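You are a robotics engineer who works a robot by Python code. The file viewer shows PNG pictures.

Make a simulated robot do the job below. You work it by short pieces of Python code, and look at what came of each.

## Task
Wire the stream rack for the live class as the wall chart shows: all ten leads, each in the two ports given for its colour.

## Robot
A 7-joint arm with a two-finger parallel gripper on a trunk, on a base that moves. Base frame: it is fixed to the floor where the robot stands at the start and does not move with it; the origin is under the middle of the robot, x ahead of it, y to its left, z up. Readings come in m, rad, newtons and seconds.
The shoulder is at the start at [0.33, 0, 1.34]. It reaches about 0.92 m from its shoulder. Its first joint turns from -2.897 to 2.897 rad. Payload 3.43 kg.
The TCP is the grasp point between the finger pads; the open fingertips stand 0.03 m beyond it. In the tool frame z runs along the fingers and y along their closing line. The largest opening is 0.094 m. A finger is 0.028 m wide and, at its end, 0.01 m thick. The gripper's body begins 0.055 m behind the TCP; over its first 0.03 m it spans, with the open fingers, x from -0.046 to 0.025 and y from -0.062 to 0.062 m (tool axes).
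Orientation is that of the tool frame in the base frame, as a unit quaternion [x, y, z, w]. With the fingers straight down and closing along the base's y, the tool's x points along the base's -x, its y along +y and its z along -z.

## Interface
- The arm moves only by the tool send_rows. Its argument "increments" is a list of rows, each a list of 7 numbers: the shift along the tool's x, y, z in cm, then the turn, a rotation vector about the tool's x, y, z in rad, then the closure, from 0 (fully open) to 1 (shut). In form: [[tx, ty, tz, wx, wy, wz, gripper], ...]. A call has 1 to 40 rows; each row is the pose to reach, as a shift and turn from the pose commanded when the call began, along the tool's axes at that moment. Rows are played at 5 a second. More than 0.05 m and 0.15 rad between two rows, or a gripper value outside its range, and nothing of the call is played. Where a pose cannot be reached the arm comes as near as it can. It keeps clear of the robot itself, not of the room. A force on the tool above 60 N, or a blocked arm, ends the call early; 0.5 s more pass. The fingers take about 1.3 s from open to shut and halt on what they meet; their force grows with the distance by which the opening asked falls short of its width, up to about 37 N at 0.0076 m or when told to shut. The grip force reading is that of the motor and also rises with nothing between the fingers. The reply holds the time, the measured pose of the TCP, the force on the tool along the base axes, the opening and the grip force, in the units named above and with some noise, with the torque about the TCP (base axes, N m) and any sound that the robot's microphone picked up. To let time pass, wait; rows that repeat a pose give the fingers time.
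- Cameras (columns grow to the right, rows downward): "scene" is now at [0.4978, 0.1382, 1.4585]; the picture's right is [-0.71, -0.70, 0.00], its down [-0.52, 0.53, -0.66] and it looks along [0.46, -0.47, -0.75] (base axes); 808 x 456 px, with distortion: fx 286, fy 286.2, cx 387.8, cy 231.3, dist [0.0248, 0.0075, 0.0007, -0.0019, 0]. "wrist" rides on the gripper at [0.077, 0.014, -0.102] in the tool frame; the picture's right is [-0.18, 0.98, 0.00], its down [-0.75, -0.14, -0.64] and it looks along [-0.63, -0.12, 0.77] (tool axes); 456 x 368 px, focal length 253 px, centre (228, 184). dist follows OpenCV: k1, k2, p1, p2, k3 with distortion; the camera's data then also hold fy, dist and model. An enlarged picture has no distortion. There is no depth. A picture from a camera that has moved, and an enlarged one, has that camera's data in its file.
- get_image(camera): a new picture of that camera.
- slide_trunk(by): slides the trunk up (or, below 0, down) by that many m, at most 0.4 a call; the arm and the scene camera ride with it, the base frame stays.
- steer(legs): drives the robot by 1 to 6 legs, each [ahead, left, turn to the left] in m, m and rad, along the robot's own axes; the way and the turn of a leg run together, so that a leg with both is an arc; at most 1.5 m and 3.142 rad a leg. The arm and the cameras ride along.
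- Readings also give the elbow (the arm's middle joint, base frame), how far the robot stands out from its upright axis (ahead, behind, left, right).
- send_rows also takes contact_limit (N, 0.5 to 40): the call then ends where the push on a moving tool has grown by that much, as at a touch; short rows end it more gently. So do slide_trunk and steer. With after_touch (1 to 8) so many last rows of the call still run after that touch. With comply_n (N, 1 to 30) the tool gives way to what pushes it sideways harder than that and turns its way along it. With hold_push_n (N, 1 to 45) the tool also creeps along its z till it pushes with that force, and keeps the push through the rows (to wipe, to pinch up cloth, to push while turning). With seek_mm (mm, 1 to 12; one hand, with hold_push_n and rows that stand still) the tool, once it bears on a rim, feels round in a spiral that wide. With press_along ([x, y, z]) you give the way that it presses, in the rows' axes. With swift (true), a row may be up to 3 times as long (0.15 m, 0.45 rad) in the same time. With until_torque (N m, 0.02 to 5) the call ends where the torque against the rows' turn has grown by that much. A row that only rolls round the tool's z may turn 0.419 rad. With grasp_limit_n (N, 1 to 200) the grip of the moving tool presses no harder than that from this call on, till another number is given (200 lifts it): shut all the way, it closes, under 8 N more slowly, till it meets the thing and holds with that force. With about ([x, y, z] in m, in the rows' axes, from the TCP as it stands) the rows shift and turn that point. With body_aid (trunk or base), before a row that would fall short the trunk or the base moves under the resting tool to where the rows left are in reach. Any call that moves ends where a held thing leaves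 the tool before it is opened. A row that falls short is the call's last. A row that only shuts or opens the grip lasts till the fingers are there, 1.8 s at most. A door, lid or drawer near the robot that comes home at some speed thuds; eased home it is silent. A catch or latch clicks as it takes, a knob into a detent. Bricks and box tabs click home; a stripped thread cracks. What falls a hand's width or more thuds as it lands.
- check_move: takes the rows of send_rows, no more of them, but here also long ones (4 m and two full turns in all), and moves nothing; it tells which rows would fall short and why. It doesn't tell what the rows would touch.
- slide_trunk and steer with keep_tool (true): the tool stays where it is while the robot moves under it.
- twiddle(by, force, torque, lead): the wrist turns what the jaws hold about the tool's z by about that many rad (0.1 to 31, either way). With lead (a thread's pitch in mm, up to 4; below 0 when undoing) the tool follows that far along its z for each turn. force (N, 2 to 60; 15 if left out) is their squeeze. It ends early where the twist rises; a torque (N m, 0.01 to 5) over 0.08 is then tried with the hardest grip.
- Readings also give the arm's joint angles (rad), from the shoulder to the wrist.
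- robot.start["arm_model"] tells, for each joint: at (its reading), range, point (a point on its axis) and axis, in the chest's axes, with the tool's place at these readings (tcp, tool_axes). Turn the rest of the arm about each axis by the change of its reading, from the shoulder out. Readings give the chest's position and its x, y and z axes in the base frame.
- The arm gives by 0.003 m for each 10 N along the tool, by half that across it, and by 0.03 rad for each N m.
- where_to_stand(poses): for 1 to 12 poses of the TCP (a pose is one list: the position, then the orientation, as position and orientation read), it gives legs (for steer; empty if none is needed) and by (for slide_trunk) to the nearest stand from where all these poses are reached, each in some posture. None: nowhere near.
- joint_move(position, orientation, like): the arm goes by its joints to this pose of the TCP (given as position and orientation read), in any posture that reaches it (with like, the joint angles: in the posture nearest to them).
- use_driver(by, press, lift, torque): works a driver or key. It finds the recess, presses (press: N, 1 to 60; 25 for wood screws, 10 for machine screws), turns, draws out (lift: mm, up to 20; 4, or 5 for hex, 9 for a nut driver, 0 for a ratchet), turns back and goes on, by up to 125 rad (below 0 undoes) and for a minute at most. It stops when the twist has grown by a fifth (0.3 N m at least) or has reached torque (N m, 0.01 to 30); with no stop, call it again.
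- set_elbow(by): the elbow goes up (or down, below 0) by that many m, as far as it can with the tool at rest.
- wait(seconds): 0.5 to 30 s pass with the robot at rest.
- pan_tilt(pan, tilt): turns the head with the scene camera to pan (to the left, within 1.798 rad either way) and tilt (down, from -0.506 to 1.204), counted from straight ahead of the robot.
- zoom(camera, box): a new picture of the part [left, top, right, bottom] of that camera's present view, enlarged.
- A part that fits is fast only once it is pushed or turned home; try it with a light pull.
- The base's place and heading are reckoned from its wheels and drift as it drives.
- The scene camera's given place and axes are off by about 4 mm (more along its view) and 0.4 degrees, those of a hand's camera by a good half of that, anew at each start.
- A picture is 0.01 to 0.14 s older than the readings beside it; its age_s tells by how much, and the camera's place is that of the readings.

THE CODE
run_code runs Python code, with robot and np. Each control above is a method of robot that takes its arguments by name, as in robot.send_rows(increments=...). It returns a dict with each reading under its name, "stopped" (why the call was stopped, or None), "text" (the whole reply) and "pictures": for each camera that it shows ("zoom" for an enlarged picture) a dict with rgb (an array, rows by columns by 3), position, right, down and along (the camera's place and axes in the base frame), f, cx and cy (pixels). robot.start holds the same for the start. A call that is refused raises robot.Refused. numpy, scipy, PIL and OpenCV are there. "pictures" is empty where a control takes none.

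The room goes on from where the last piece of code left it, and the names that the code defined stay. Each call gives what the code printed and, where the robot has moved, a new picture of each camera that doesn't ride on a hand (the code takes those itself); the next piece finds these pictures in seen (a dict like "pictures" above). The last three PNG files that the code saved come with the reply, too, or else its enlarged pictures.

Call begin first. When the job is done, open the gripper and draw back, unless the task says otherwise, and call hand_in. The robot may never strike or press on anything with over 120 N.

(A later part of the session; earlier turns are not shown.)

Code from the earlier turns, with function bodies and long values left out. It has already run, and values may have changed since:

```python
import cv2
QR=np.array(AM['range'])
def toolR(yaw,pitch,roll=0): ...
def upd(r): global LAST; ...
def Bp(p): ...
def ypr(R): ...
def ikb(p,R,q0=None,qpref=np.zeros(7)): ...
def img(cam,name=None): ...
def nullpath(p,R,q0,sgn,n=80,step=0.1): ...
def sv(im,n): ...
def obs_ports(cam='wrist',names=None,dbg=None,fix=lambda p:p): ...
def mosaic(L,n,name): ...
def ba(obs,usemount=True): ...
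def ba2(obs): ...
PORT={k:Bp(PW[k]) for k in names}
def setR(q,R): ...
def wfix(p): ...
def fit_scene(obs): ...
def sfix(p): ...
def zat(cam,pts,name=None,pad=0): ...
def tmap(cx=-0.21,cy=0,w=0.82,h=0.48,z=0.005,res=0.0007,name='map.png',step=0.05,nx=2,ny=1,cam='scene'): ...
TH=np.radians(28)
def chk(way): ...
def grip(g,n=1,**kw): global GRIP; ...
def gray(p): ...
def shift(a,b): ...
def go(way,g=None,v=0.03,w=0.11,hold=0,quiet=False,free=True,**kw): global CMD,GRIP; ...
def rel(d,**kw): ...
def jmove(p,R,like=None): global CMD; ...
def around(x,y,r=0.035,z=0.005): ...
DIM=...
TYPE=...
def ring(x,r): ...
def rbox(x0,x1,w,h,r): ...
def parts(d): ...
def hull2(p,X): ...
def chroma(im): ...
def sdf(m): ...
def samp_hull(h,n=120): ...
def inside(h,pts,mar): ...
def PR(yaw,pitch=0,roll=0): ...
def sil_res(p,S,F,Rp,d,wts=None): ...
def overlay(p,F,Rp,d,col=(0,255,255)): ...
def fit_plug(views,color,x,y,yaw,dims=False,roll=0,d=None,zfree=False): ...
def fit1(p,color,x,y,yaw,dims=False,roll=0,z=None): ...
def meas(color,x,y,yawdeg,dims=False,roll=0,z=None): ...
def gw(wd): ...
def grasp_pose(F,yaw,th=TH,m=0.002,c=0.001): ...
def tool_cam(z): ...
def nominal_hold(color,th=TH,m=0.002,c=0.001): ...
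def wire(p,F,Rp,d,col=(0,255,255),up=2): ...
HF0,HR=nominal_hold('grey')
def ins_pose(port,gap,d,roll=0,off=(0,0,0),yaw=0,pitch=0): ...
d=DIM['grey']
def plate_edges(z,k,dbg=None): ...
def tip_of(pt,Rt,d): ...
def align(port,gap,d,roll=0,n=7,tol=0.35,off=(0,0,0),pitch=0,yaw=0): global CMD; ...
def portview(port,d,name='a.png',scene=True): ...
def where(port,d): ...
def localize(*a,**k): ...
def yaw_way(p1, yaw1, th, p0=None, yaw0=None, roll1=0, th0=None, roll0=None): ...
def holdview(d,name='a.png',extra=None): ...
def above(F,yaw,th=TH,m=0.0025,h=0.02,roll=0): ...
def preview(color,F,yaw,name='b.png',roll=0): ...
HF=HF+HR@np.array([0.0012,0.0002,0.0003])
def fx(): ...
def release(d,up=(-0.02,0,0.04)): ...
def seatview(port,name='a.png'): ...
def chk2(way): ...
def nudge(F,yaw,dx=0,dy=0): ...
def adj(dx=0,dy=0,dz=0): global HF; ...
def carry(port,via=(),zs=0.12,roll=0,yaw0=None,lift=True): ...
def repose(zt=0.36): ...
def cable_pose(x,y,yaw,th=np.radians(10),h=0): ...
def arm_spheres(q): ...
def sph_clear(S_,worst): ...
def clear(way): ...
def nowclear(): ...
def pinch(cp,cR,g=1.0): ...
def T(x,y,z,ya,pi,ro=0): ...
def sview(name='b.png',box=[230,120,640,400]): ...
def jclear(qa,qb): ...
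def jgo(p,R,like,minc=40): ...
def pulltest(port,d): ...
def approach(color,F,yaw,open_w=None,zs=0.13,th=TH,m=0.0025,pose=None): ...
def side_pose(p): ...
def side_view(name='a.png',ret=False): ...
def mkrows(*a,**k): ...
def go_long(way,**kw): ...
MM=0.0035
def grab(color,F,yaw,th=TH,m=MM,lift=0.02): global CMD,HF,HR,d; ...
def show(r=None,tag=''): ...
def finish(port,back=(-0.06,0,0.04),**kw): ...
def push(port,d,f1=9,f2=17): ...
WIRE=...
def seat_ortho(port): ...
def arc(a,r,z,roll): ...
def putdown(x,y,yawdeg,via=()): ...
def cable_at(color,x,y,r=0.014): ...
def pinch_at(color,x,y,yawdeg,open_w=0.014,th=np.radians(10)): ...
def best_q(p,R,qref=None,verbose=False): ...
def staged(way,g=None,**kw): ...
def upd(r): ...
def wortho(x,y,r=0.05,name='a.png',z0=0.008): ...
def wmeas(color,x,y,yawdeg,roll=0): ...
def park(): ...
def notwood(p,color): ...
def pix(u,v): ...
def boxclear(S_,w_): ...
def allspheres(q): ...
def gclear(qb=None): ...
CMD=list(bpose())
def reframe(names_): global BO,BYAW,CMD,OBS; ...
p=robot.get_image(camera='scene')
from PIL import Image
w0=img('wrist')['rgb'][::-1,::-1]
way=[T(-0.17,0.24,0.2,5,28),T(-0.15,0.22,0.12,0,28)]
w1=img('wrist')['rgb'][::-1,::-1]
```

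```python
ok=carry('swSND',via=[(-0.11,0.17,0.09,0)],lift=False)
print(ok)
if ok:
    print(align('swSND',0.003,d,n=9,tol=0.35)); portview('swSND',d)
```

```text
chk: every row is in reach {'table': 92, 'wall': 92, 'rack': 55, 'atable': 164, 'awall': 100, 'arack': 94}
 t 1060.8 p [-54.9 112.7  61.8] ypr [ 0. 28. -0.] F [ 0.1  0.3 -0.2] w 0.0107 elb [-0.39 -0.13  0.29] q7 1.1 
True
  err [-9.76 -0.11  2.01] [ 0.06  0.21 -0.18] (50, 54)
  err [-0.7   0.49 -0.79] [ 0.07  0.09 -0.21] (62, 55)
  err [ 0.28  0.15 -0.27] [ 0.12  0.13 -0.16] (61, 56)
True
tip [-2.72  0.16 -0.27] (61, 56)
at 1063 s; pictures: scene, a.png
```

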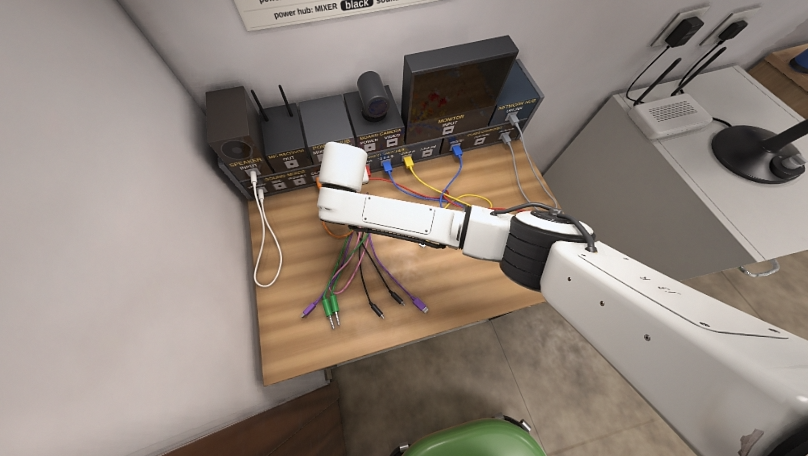

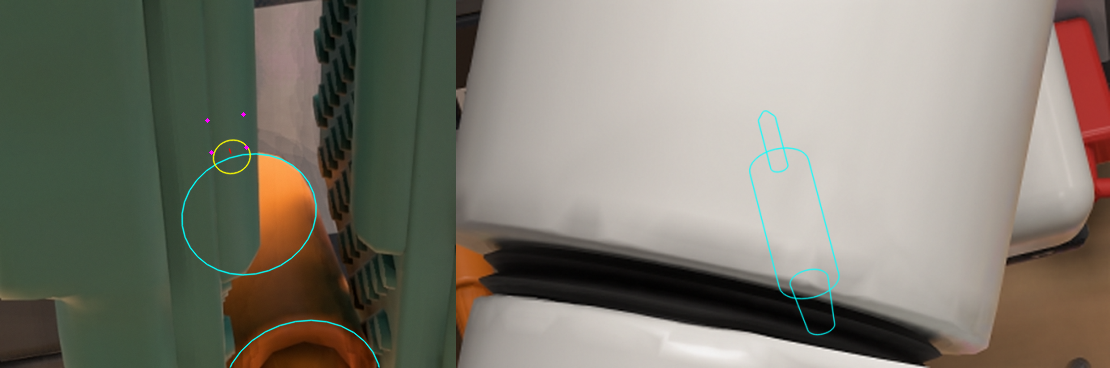

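```python
print(finish('swSND'))
```

```text
tip [-2.73  0.16 -0.27] [ 0.2 28.1 -0.1] (62, 56)
  tip [ 6.11 -0.13  0.09] [ 0.3 27.9 -0. ] (63, 55)
 t 1071.4 p [-30.4 115.   60.4] ypr [ 0. 27.  0.] F [-3.4 -0.4  1.4] w 0.0107 elb [-0.38 -0.11  0.3 ] q7 1.1 STOP
   >> heard: snap
  tip [12.53  0.33 -0.99] [ 0.1 27.5  0. ] (64, 55)
snap True depth 12.5 of 13.5
  tip [12.57  0.32 -0.98] [ 0.1 27.8 -0.1] (64, 55)
  tip [12.48  0.26 -0.93] [ 0.3 28.   0.1] (63, 54)
pull [3.3 3.4 0.6] moved -0.09
 t 1075.5 p [-31.5 112.3  58.4] ypr [ 0. 28.  0.] F [0.3 1.1 0.6] w 0.0195 elb [-0.38 -0.11  0.29] q7 1.1 
jgo [ 1.83  1.36 -1.92  2.13  0.96 -1.2   0.91] 0.0 {'table': 100, 'wall': 194, 'rack': 45, 'ymin': -488}
 t 1081.4 p [-310.5 -418.7  220.3] ypr [-29.  17.   0.] F [ 0.2  0.1 -1.4] w 0.0195 elb [-0.7  -0.4   0.46] q7 0.9 
True
at 1081 s; pictures: scene, a.png, map.png
```

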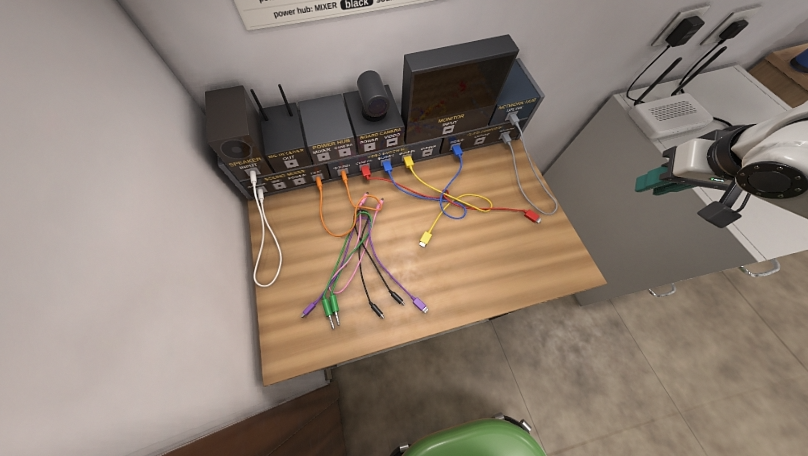

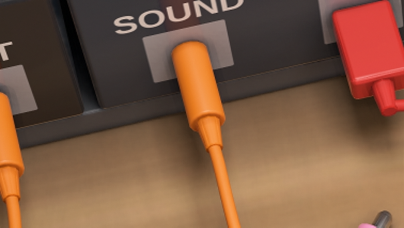

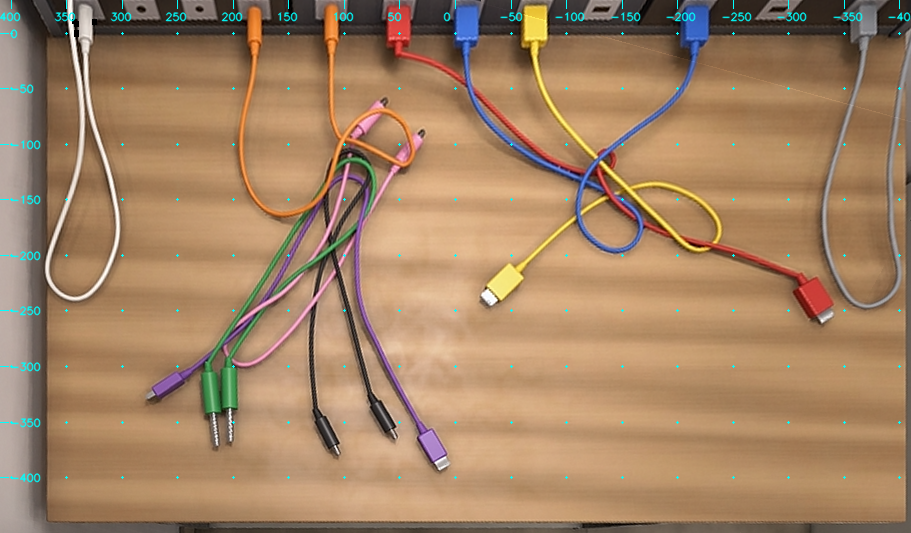

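```python
ims=[cv2.resize(seat_ortho(k),(450,450),interpolation=cv2.INTER_CUBIC) for k in ['mixSPK','mixOUT','swSND']]
sv(np.hstack(ims),'a.png')
z=zat('scene',[[a,b,c] for a in(-0.05,0.01) for b in(0.09,0.2) for c in(0.02,0.05)]); sv(cv2.resize(z['rgb'],None,fx=1.5,fy=1.5,interpolation=cv2.INTER_CUBIC),'b.png')
```

```text
at 1081 s; pictures: a.png, b.png
```

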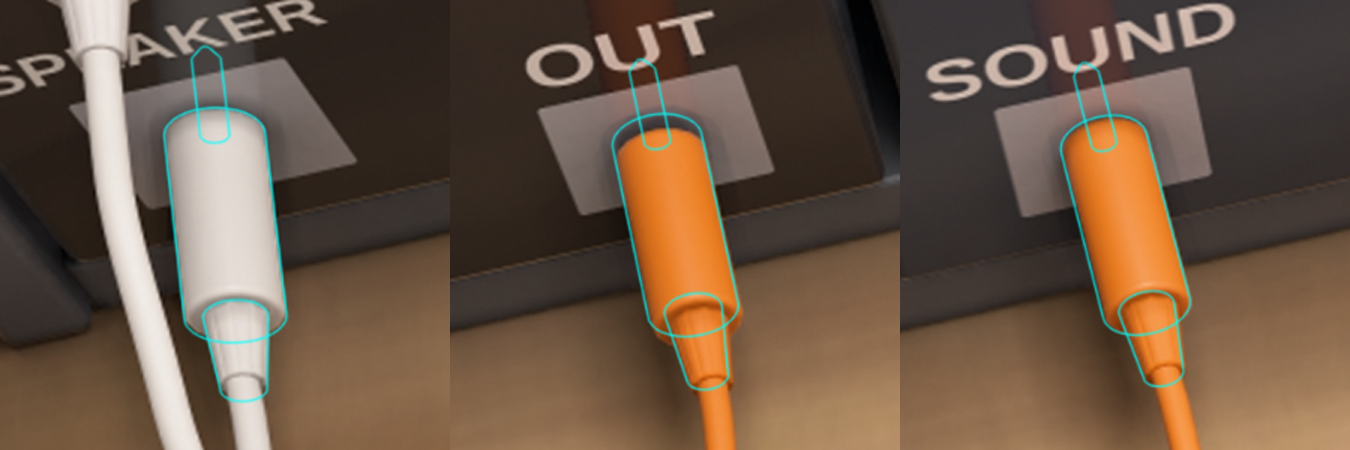

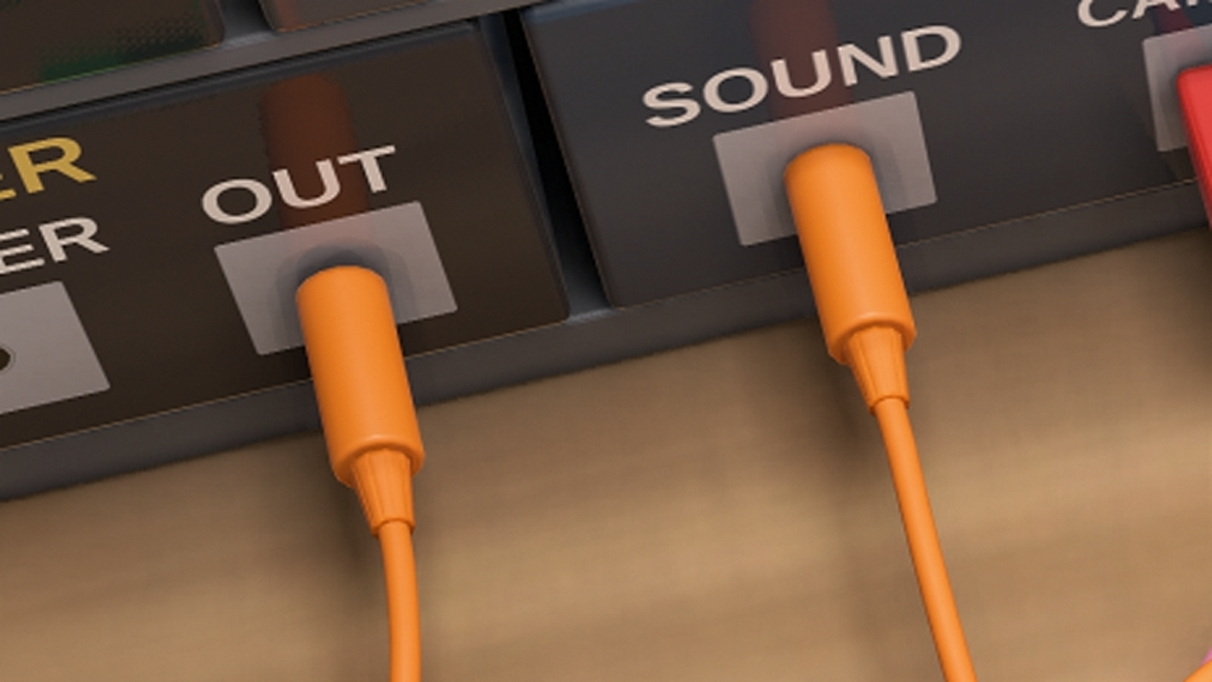

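```python
def regrip(port,out=0.002,roll=0):
    global d,HF,HR,CMD
    color=WIRE[port]; d=DIM[TYPE[color]]
    HF,HR=nominal_hold(color,TH,MM+0.0005,0.0004); HF=HF+[0,-0.0009,0]; adj(0,0,0.9)
    ip,iR=ins_pose(port,-(d['Lt']-out),d,roll)
    up=ip+iR@[0,0,-0.04]; top=up+[-0.06,0,0.04]
    q=best_q(ip,iR)
    if not jgo(top,iR,q,minc=25): return False
    way=[(up,iR)]
    if not chk2(way+[(ip,iR)]): return False
    go_long(way,g=gw(d['W']+0.011),hold=4,v=0.02)
    for i in range(3):
        pt,Rt,ni=localize(PORT[port]); e=pt-up; print(np.round(e*1000,2),ni)
        if np.abs(e).max()<0.0005: break
        go((CMD[0]-e*0.9,CMD[1]),v=0.005,hold=2,quiet=True,free=False)
    r=go((CMD[0]+iR@[0,0,0.04],CMD[1]),v=0.004,contact_limit=3,free=False)
    where(port,d)
    return not r['stopped']
print(regrip('mixOUT'))
z=zat('wrist',[PORT['mixOUT']+[a,b,c] for a in(-0.05,0.0) for b in(-0.025,0.025) for c in(-0.015,0.02)]); sv(z['rgb'][::-1,::-1],'a.png')
```

```text
jgo [ 0.34  1.14 -1.95  1.73  0.56 -1.31  1.66] 0.0 {'table': 98, 'wall': 133, 'rack': 48, 'ymin': -489}
 t 1085.3 p [-111.   178.6  135.7] ypr [-0. 28. -0.] F [ 0.2 -0.9  0. ] w 0.0195 elb [-0.32 -0.14  0.37] q7 1.6 
chk: every row is in reach {'table': 92, 'wall': 133, 'rack': 32, 'atable': 162, 'awall': 148, 'arack': 71}
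 t 1087.0 p [-52.8 179.5  95.4] ypr [-0. 28. -0.] F [ 0.5  0.1 -0.2] w 0.0224 elb [-0.32 -0.1   0.37] q7 1.5 
[-1.82 -0.05 -0.84] (74, 54)
[-0.28 -0.22  0.26] (76, 54)
 t 1090.1 p [-30.4 178.8  61.1] ypr [-0. 28. -0.] F [-0.3  0.6  0.1] w 0.0224 elb [-0.32 -0.08  0.36] q7 1.5 
  tip [12.56 -1.2   0.56] [-0.  28.3 -0.3] (85, 80)
True
at 1090 s; pictures: scene, a.png
```

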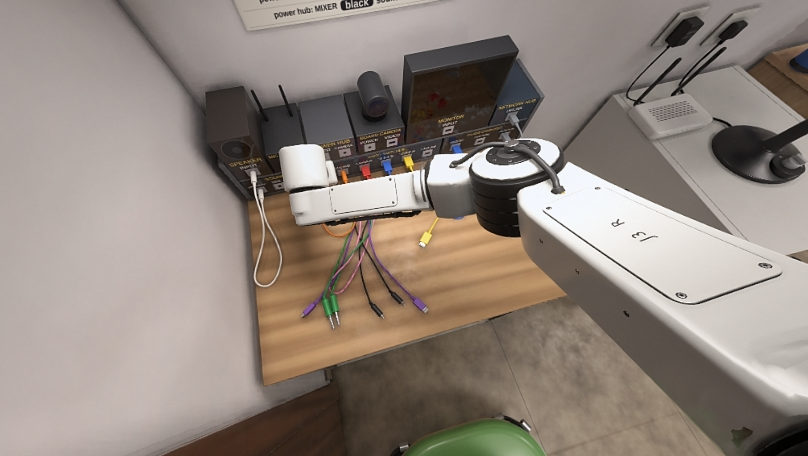

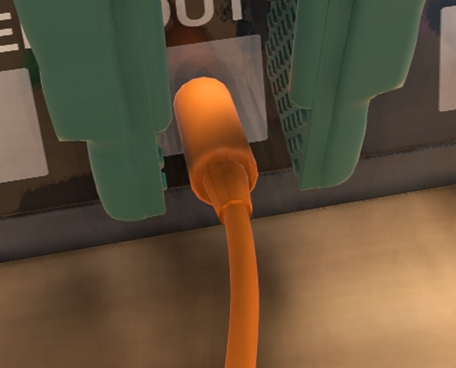

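```python
rel([-0.0015,0.0011,-0.0005],v=0.002,hold=2,free=False,quiet=True); where('mixOUT',d)
grip(1.0); print(fx()); e=where('mixOUT',d)
r=rel([0.011,0,0],v=0.0006,contact_limit=19,free=False); e=where('mixOUT',d)
z=zat('wrist',[PORT['mixOUT']+[a,b,c] for a in(-0.05,0.0) for b in(-0.025,0.025) for c in(-0.015,0.02)]); sv(z['rgb'][::-1,::-1],'a.png')
```

```text
tip [11.35  0.44  0.41] [-0.1 28.2 -0.3] (79, 81)
 t 1091.6 p [-31.2 180.6  61.1] ypr [-0. 28. -0.] F [-0.2 -0.1 -0. ] w 0.0103 elb [-0.32 -0.08  0.36] q7 1.5 
[-0.3173 -0.2013 -0.14  ]
  tip [11.49  0.47 -0.1 ] [-0.1 28.2 -0.3] (72, 75)
 t 1096.4 p [-29.6 180.   60.4] ypr [-0. 27. -0.] F [-2.3 -0.5 -0.3] w 0.0107 elb [-0.32 -0.07  0.36] q7 1.4 STOP
  tip [13.97  0.32 -0.59] [-0.3 27.5 -0.3] (73, 76)
at 1096 s; pictures: scene, a.png
```

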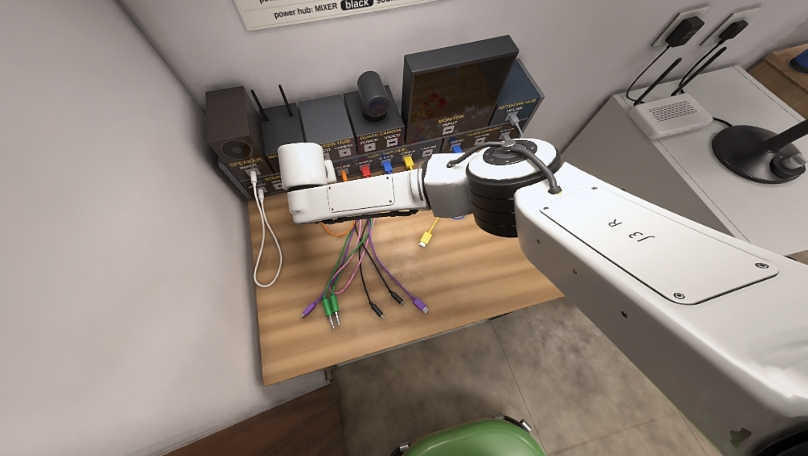

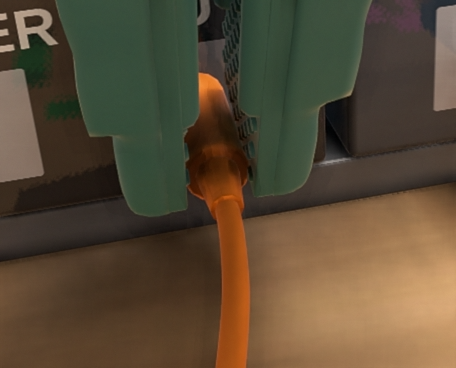

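```python
print(pulltest('mixOUT',d))
release(d); go((CMD[0]+np.array((-0.06,0,0.04)),CMD[1]),quiet=True); go(T(-0.17,0.12,0.2,0,28,10),quiet=True); park()
ims=[cv2.resize(seat_ortho(k),(450,450),interpolation=cv2.INTER_CUBIC) for k in ['mixSPK','mixOUT','swSND']]
sv(np.hstack(ims),'a.png')
```

```text
tip [13.98  0.36 -0.58] [ 0.1 27.8  0. ] (73, 74)
  tip [13.96  0.34 -0.53] [-0.1 27.8 -0.1] (73, 75)
pull [ 2.  -1.6 -0. ] moved -0.03
True
 t 1099.2 p [-29.  179.7  61.4] ypr [-0. 28. -0.] F [ 0.5 -1.2 -1.6] w 0.0196 elb [-0.32 -0.07  0.36] q7 1.4 
jgo [ 1.84  1.36 -1.92  2.13  0.97 -1.2   0.9 ] 0.0 {'table': 162, 'wall': 204, 'rack': 107, 'ymin': -490}
 t 1106.0 p [-310.5 -419.4  220.8] ypr [-29.  17.  -0.] F [-0.1 -0.2  0.8] w 0.0196 elb [-0.7  -0.41  0.46] q7 0.9
at 1106 s; pictures: scene, a.png
```

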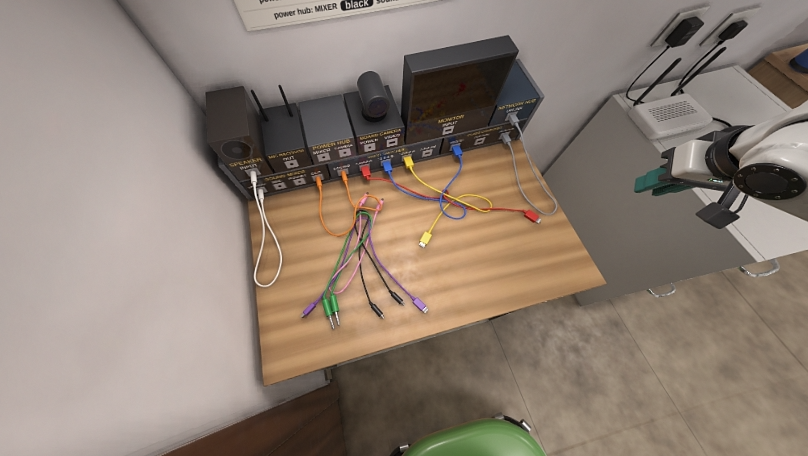

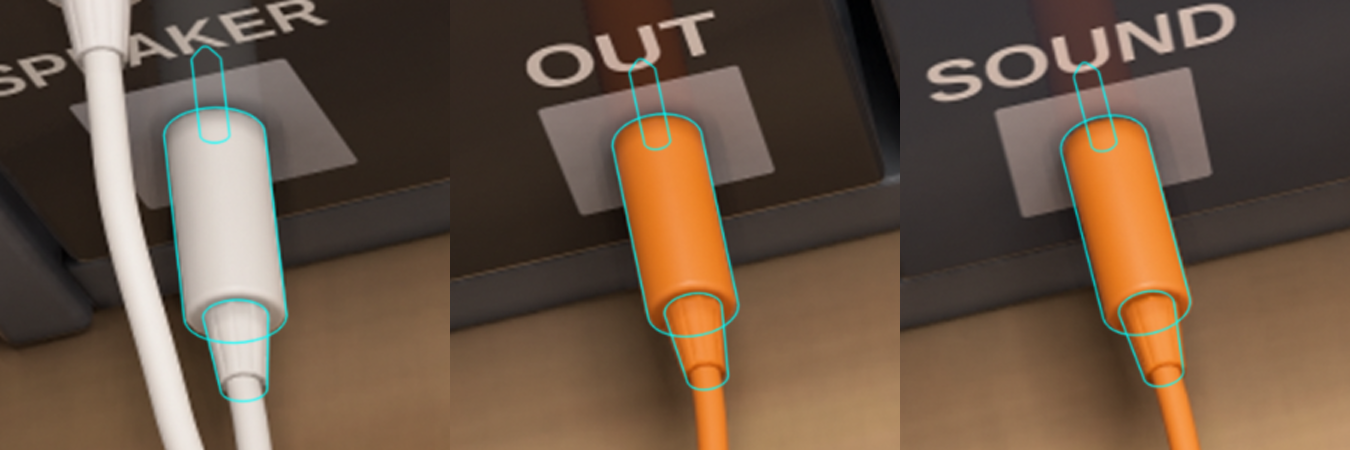

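```python
F,yaw,im=meas('red',-252,-329,-148); sv(im,'a.png')
z=zat('scene',[[a,b,0.01] for a in(-0.27,-0.03) for b in(-0.36,0.06)]); sv(cv2.resize(z['rgb'],None,fx=1.6,fy=1.6,interpolation=cv2.INTER_CUBIC),'b.png')
```

```text
red [-250.7 -329.1    5.4] -147.8 err 0.12
at 1106 s; pictures: a.png, b.png
```

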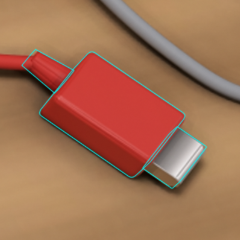

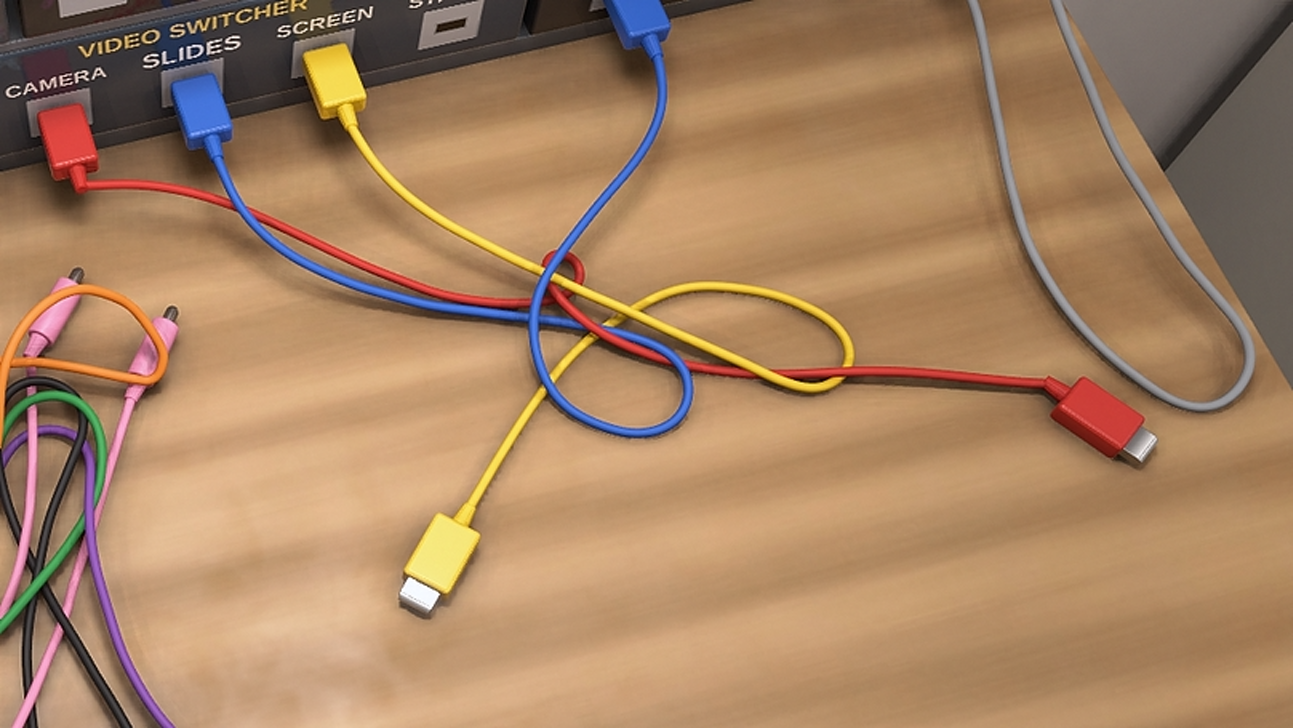

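```python
if approach('red',F,yaw,open_w=0.029,m=MM):
    F2,yaw2,im=wmeas('red',F[0]*1000,F[1]*1000,np.degrees(yaw))
    pre=preview('red',F,yaw,None); sv(np.hstack([cv2.resize(im,(368,368)),pre]),'a.png')
```

```text
jgo [ 1.14  0.96 -1.63  1.57  0.89 -1.98  2.97] 0.0139 {'table': 89, 'wall': 539, 'rack': 82, 'ymin': -484}
not moved
at 1106 s; pictures: none, as the robot has not moved
```

```python
print(QR)
gp,gR=above(F,yaw,TH,MM)
print(best_q(gp,gR))
```

```text
[[-2.8623  2.8623]
 [-1.1519  2.1642]
 [-2.5656  2.5656]
 [ 0.0349  2.5656]
 [-2.8623  2.8623]
 [-2.0071  2.0071]
 [-3.002   3.002 ]]
[ 1.0844  0.8869 -1.6868  1.3608  0.8172 -1.8298  2.9487]
at 1106 s; pictures: none, as the robot has not moved
```

```python
q=best_q(gp,gR)
for sg in (1,-1):
    for q_,P in nullpath(gp,gR,q,sg,n=24,step=0.12)[::3]:
        w_=dict(table=1,wall=1,rack=1); sph_clear(arm_spheres(q_),w_)
        print(sg,np.round(q_,2),np.round(P[3],2),{k:round(v*1000) for k,v in w_.items()})
qf=q.copy(); qf[4]-=np.pi; qf[5]*=-1; qf[6]-=np.pi
print('flip',ikb(gp,gR,qf,None)[:2])
```

```text
1 [ 1.08  0.89 -1.69  1.36  0.82 -1.83  2.95] [-0.47 -0.29  0.32] {'table': 176, 'wall': 538, 'rack': 85}
1 [ 1.07  1.04 -1.88  1.39  1.02 -1.71  3.06] [-0.46 -0.31  0.36] {'table': 176, 'wall': 541, 'rack': 85}
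1 [ 1.02  1.19 -2.06  1.41  1.22 -1.55  3.14] [-0.43 -0.33  0.41] {'table': 176, 'wall': 543, 'rack': 85}
1 [ 0.93  1.33 -2.24  1.42  1.41 -1.37  3.19] [-0.41 -0.32  0.45] {'table': 176, 'wall': 544, 'rack': 85}
1 [ 0.82  1.45 -2.43  1.43  1.59 -1.19  3.2 ] [-0.37 -0.31  0.49] {'table': 176, 'wall': 545, 'rack': 85}
1 [ 0.69  1.54 -2.62  1.42  1.79 -1.02  3.18] [-0.34 -0.28  0.51] {'table': 176, 'wall': 544, 'rack': 85}
1 [ 0.55  1.59 -2.8   1.4   2.01 -0.87  3.11] [-0.32 -0.24  0.53] {'table': 176, 'wall': 542, 'rack': 85}
1 [ 0.42  1.61 -2.97  1.37  2.24 -0.76  2.99] [-0.29 -0.21  0.54] {'table': 176, 'wall': 510, 'rack': 85}
-1 [ 1.08  0.89 -1.69  1.36  0.82 -1.83  2.95] [-0.47 -0.29  0.32] {'table': 176, 'wall': 538, 'rack': 85}
-1 [ 1.06  0.75 -1.48  1.32  0.61 -1.91  2.82] [-0.48 -0.26  0.29] {'table': 175, 'wall': 536, 'rack': 85}
-1 [ 0.98  0.64 -1.26  1.28  0.4  -1.96  2.69] [-0.48 -0.23  0.27] {'table': 171, 'wall': 533, 'rack': 85}
-1 [ 0.87  0.56 -1.02  1.24  0.21 -1.98  2.57] [-0.48 -0.2   0.26] {'table': 168, 'wall': 503, 'rack': 85}
-1 [ 0.73  0.5  -0.77  1.2   0.04 -1.97  2.47] [-0.47 -0.17  0.25] {'table': 164, 'wall': 477, 'rack': 85}
-1 [ 0.57  0.47 -0.5   1.16 -0.11 -1.95  2.37] [-0.46 -0.15  0.25] {'table': 161, 'wall': 453, 'rack': 85}
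-1 [ 0.41  0.46 -0.23  1.13 -0.26 -1.92  2.29] [-0.45 -0.13  0.24] {'table': 160, 'wall': 432, 'rack': 80}
-1 [ 0.25  0.47  0.04  1.1  -0.4  -1.88  2.21] [-0.44 -0.11  0.25] {'table': 160, 'wall': 413, 'rack': 75}
flip (array([ 1.0325,  1.0055, -1.5868,  1.0205, -2.2968,  1.7041, -0.4982]), np.float64(8.276021976131813e-06))
at 1106 s; pictures: none, as the robot has not moved
```

```python
ql=np.array([1.06,0.75,-1.48,1.32,0.61,-1.91,2.82])
tp=np.r_[gp[:2],0.12]; tR=toolR(yaw+np.radians(20),np.radians(18))
if jgo(tp,tR,ql,minc=25):
    way=[(np.r_[gp[:2],0.08],toolR(yaw+np.radians(8),np.radians(24))),(gp,gR)]
    if chk2(way):
        r=go_long(way,g=gw(0.029),hold=4,v=0.02,w=0.06); print(np.round(LAST['joint angles'],2))
        F2,yaw2,im=wmeas('red',F[0]*1000,F[1]*1000,np.degrees(yaw))
        pre=preview('red',F,yaw,None); sv(np.hstack([cv2.resize(im,(368,368)),pre]),'a.png')
```

```text
jgo [ 1.27  0.77 -1.55  1.69  0.6  -1.94  2.54] 0.0 {'table': 81, 'wall': 539, 'rack': 118, 'ymin': -484}
 t 1108.6 p [-224.5 -313.9  119.9] ypr [-128.   18.   -0.] F [ 0.8 -0.6 -0.8] w 0.0196 elb [-0.52 -0.28  0.28] q7 2.5 
chk: every row is in reach {'table': 84, 'wall': 589, 'rack': 85, 'atable': 173, 'awall': 534, 'arack': 85}
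 t 1110.8 p [-225.6 -314.2   54.1] ypr [-148.   28.    0.] F [-0.1 -0.1 -0.1] w 0.0289 elb [-0.48 -0.25  0.28] q7 2.8 
[ 1.03  0.7  -1.39  1.31  0.51 -1.95  2.77]
red [-250.6 -326.8    5.4] -148.2 err 0.41
at 1111 s; pictures: scene, a.png
```

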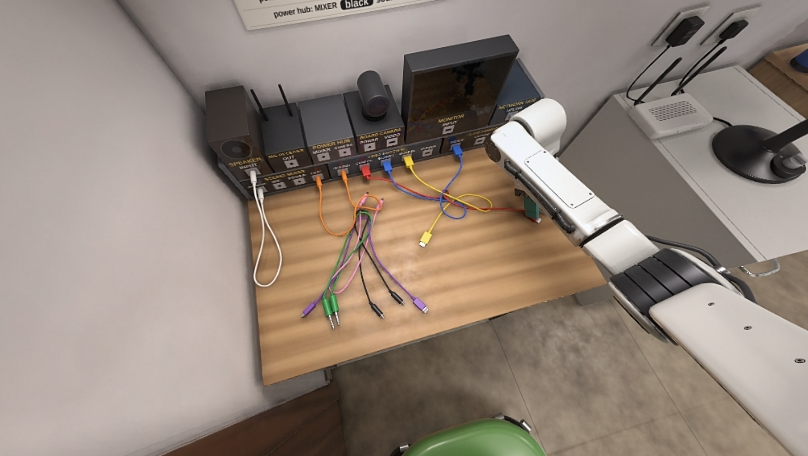

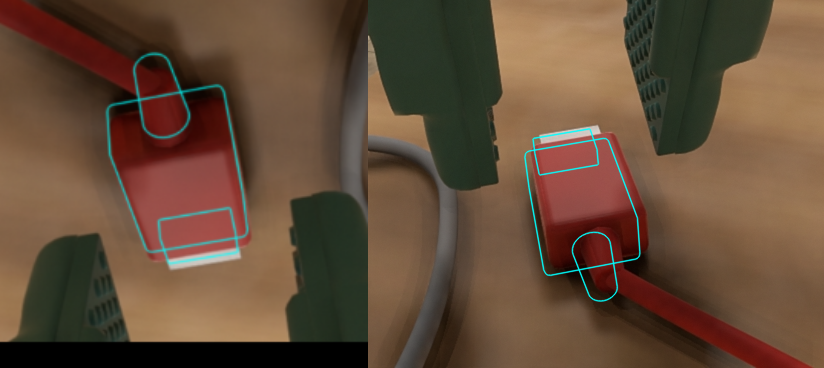

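```python
F3=nudge(F2,yaw2,2.0,0)
go(above(F3,yaw2,TH,MM),v=0.003,hold=2,quiet=True)
print(grab('red',F3,yaw2))
```

```text
t 1115.1 p [-225.4 -313.5   34.1] ypr [-148.   28.   -0.] F [-0.5 -0.3  0.7] w 0.0289 elb [-0.48 -0.24  0.28] q7 2.8 STOP
touch at 1.0 mm
 t 1115.8 p [-225.1 -313.3   34.1] ypr [-148.   28.   -0.] F [-0.4  0.2  1.3] w 0.019 elb [-0.48 -0.24  0.28] q7 2.8 
px/mm 10.7
True
at 1117 s; pictures: scene, a.png
```

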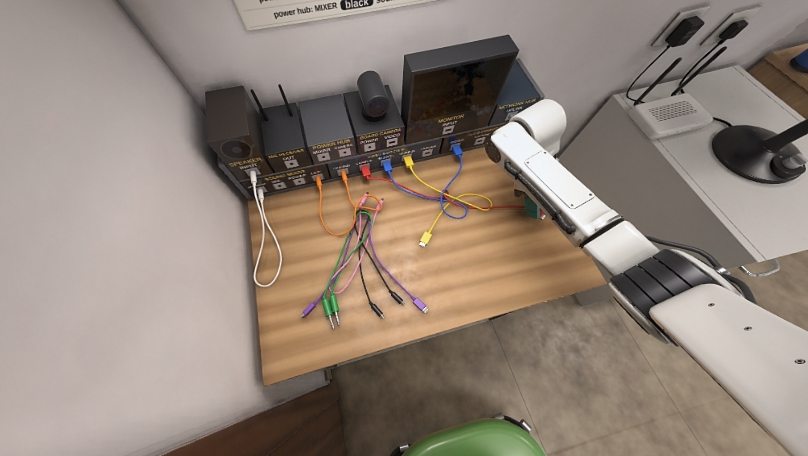

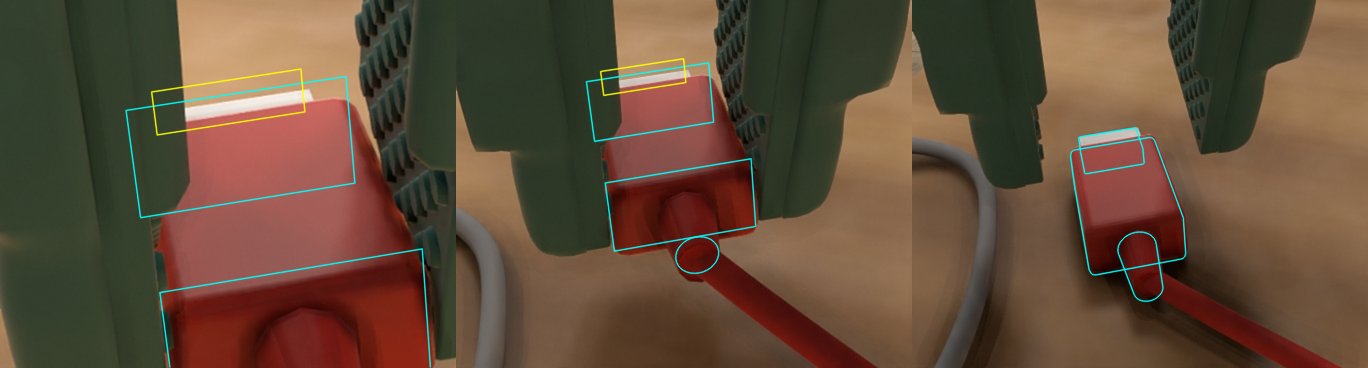

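```python
way=[(CMD[0]+[0,0.01,0.03],toolR(np.radians(-140),np.radians(24)))]
way+=yaw_way((-0.23,-0.24,0.14),np.radians(-70),TH,p0=way[0][0],yaw0=np.radians(-140),th0=np.radians(24))
way+=yaw_way((-0.23,-0.17,0.16),0,TH,p0=(-0.23,-0.24,0.14),yaw0=np.radians(-70),th0=TH)
if chk2(way): print(staged(way,contact_limit=4))
sp=side_pose((-0.19,-0.17,0.16)); print(np.round(sp[0],3),np.degrees(ypr(sp[1])), sfix(img('scene'))['position'])
print(chk2([sp]))
sv(img('wrist')['rgb'][::-1,::-1],'a.png')
```

```text
chk: every row is in reach {'table': 90, 'wall': 473, 'rack': 87, 'atable': 179, 'awall': 444, 'arack': 88}
 t 1127.6 p [-230.  -169.5  161.4] ypr [ 0. 28. -0.] F [ 0.4 -0.   0.5] w 0.019 elb [-0.57 -0.39  0.42] q7 1.2 
{'table': 263, 'wall': 480, 'rack': 272}
True
[-0.217 -0.199  0.163] [43.0188 64.0687 51.3133] [-0.4604  0.1198  0.6549]
chk: every row is in reach {'table': 119, 'wall': 498, 'rack': 200, 'atable': 138, 'awall': 510, 'arack': 246}
True
at 1128 s; pictures: scene, a.png
```

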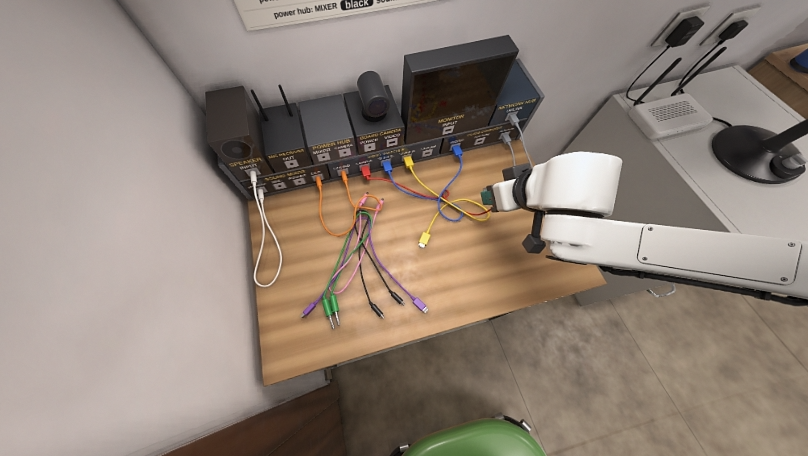

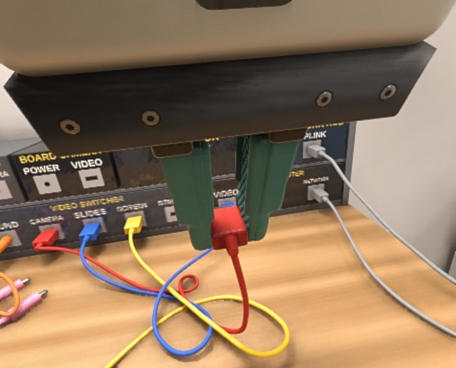

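```python
r=go(sp,contact_limit=4,hold=2); print(nowclear())
side_view('a.png')
```

```text
t 1130.6 p [-218.9 -201.5  163.5] ypr [43. 64. 51.] F [ 0.2  0.2 -0.1] w 0.019 elb [-0.54 -0.4   0.47] q7 1.4 
{'table': 141, 'wall': 693, 'rack': 247}
finger shift mm [ 0.09 -1.33]
at 1131 s; pictures: scene, a.png
```

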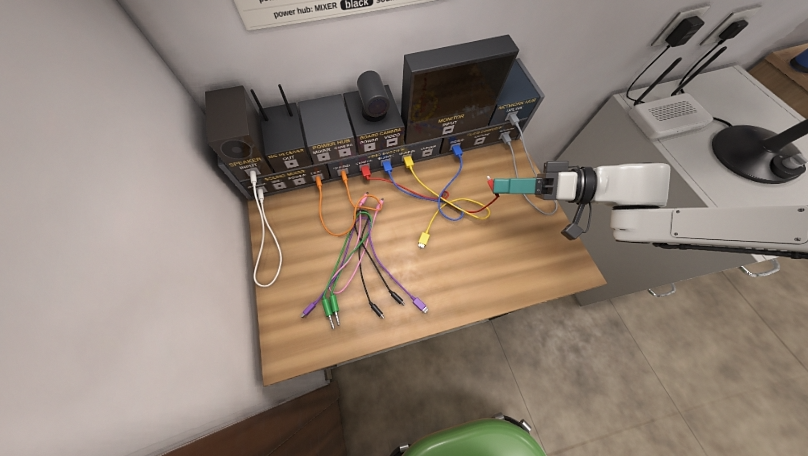

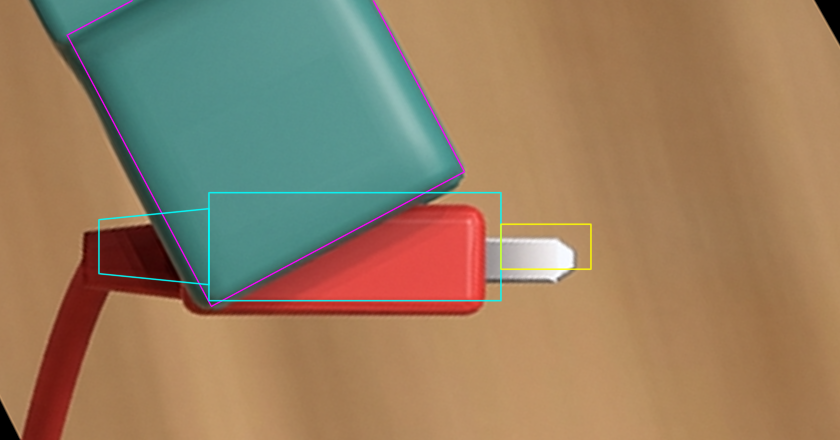

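```python
adj(-1.6,0,-1.4)
go(T(-0.22,-0.16,0.16,0,28),contact_limit=4)
holdview(d)
```

```text
t 1133.3 p [-221.5 -160.2  159.9] ypr [-0. 28. -0.] F [ 0.1  0.5 -0.6] w 0.019 elb [-0.5 -0.4  0.5] q7 1.5 
px/mm 10.8
at 1133 s; pictures: scene, a.png
```

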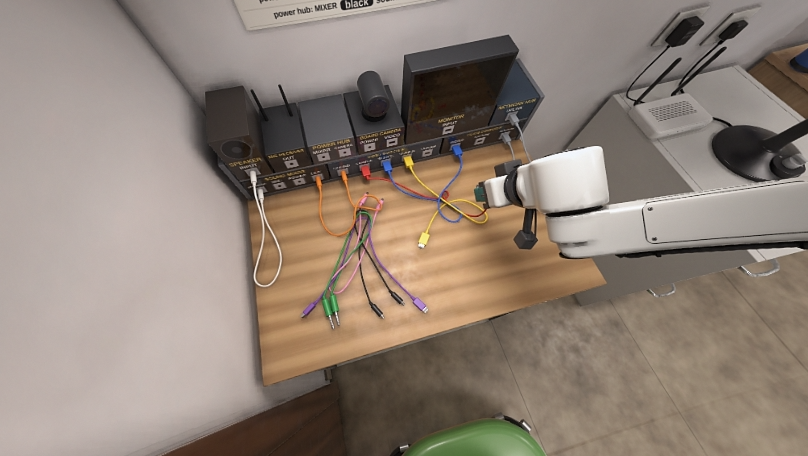

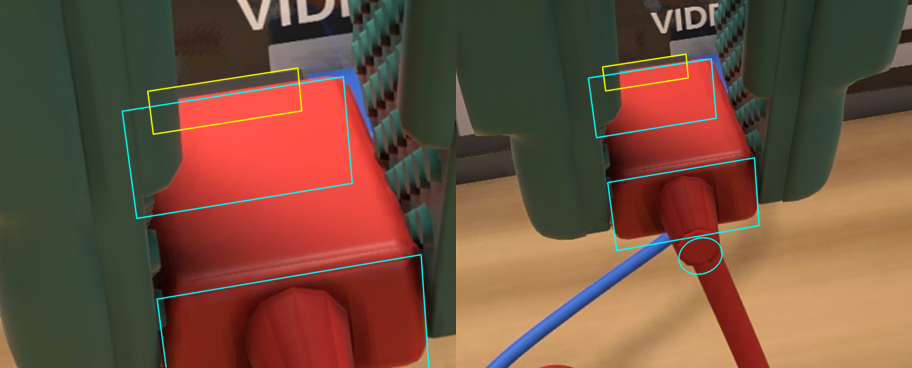

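```python
r=go(sp,contact_limit=4,hold=2)
side_view('b.png')
holdview(d)
```

```text
t 1136.1 p [-217.4 -198.9  163. ] ypr [43. 64. 51.] F [-0.5  0.1  0.4] w 0.019 elb [-0.54 -0.4   0.47] q7 1.4 
finger shift mm [-1.04 -2.12]
px/mm 10.8
at 1136 s; pictures: scene, b.png, a.png
```

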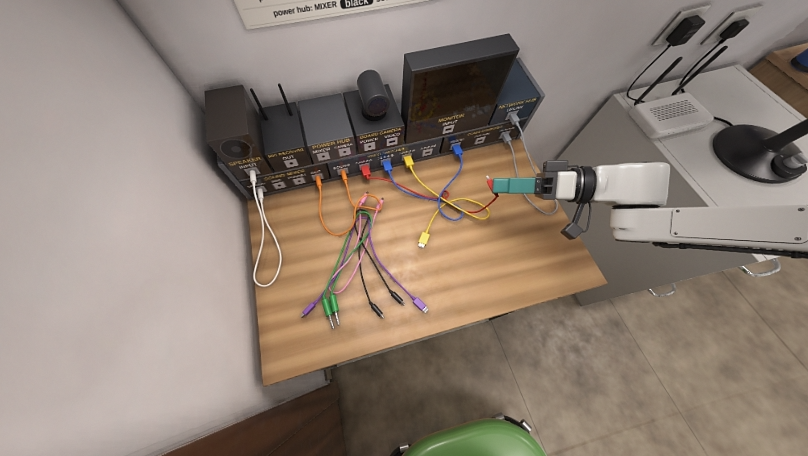

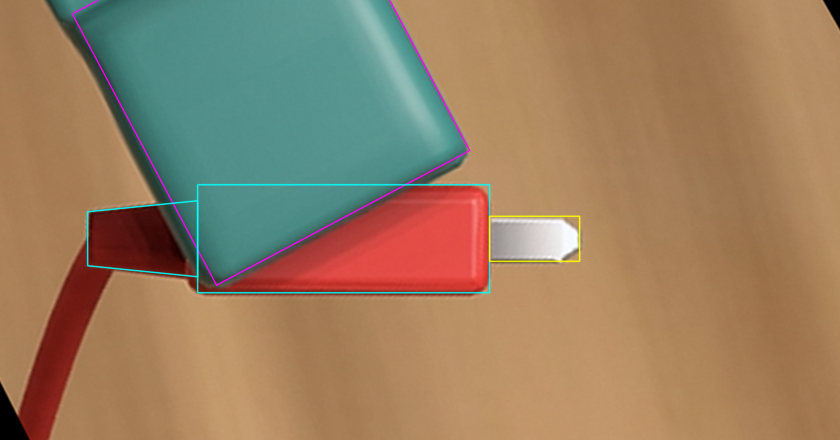

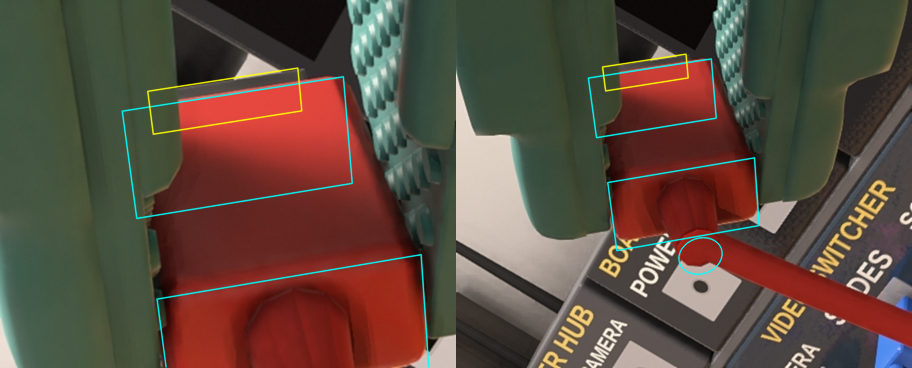

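```python
ip,iR=ins_pose('camVID',0.012,d)
way=[T(-0.2,-0.15,0.16,0,28),(ip+[-0.06,-0.03,0.02],iR),(ip+[-0.012,0,0.003],iR),(ip,iR)]
if chk2(way) and staged(way,contact_limit=4):
    print(align('camVID',0.003,d,n=9,tol=0.35)); portview('camVID',d)
```

```text
chk: every row is in reach {'table': 131, 'wall': 331, 'rack': 49, 'atable': 168, 'awall': 346, 'arack': 89}
 t 1148.8 p [-50.  -19.1 135.3] ypr [-0. 28.  0.] F [-0.2 -0.   0.5] w 0.019 elb [-0.34 -0.26  0.47] q7 1.5 
{'table': 237, 'wall': 346, 'rack': 90}
  err [-9.13 -0.87  1.14] [ 0.09  0.06 -0.02] (75, 61)
  err [ 0.93  0.44 -1.37] [0.06 0.04 0.  ] (69, 57)
  err [ 0.1   0.67 -0.79] [0.08 0.02 0.02] (68, 57)
  err [-0.27 -0.54 -0.02] [-0.02  0.1  -0.09] (69, 53)
  err [-0.17 -0.48 -0.16] [-0.03  0.1  -0.1 ] (76, 53)
  err [-0.52  0.73  0.09] [ 0.04  0.13 -0.04] (69, 56)
  err [0.4  0.48 0.17] [ 0.05  0.12 -0.02] (70, 55)
  err [-0.27 -0.15 -0.14] [0.08 0.06 0.01] (70, 57)
True
tip [-3.28 -0.15 -0.14] (70, 57)
at 1154 s; pictures: scene, a.png
```

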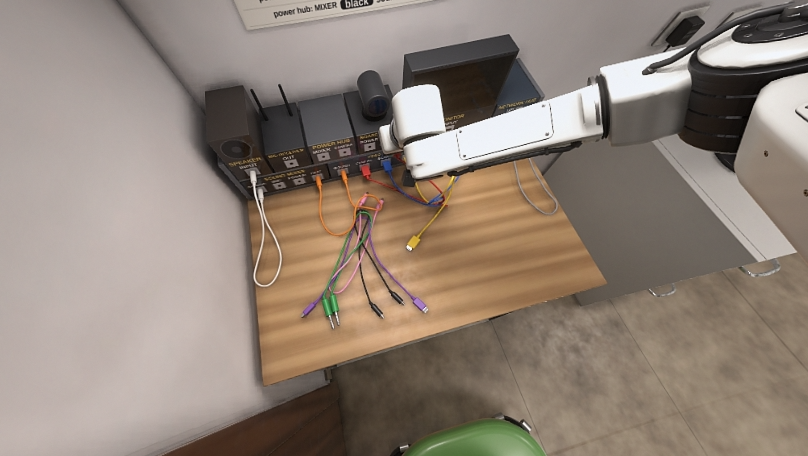

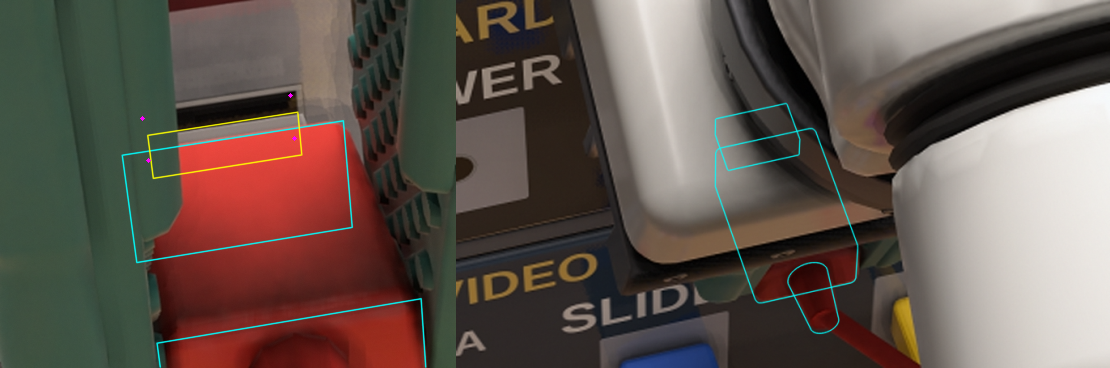

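```python
print(finish('camVID'))
```

```text
tip [-3.28 -0.15 -0.14] [-0.  28.1 -0.1] (70, 57)
  tip [ 3.62  0.07 -0.87] [-0.  27.5 -0. ] (72, 53)
 t 1161.9 p [-28.  -18.2 133.3] ypr [-0. 27. -0.] F [-2.4 -0.4  0.1] w 0.019 elb [-0.33 -0.24  0.47] q7 1.5 STOP
   >> heard: snap
  tip [ 9.02  0.01 -0.88] [ 0.1 27.4 -0.2] (72, 48)
snap True depth 9.0 of 9.0
  tip [ 9.06  0.03 -0.87] [ 0.  27.6 -0.3] (71, 49)
  tip [ 9.03 -0.01 -0.85] [ 0.  27.9 -0.3] (71, 49)
pull [ 1.7 -0.5 -1.7] moved -0.03
 t 1164.6 p [-29.2 -17.2 135.6] ypr [ 0. 28. -0.] F [ 1.2 -0.5 -1.2] w 0.0279 elb [-0.33 -0.25  0.47] q7 1.5 
jgo [ 1.84  1.36 -1.92  2.13  0.96 -1.2   0.91] 0.0 {'table': 175, 'wall': 330, 'rack': 78, 'ymin': -496}
 t 1169.9 p [-311.9 -421.   219.4] ypr [-29.  17.   0.] F [0.1 0.3 0.5] w 0.0279 elb [-0.7  -0.4   0.46] q7 0.9 
True
at 1170 s; pictures: scene, a.png, map.png
```

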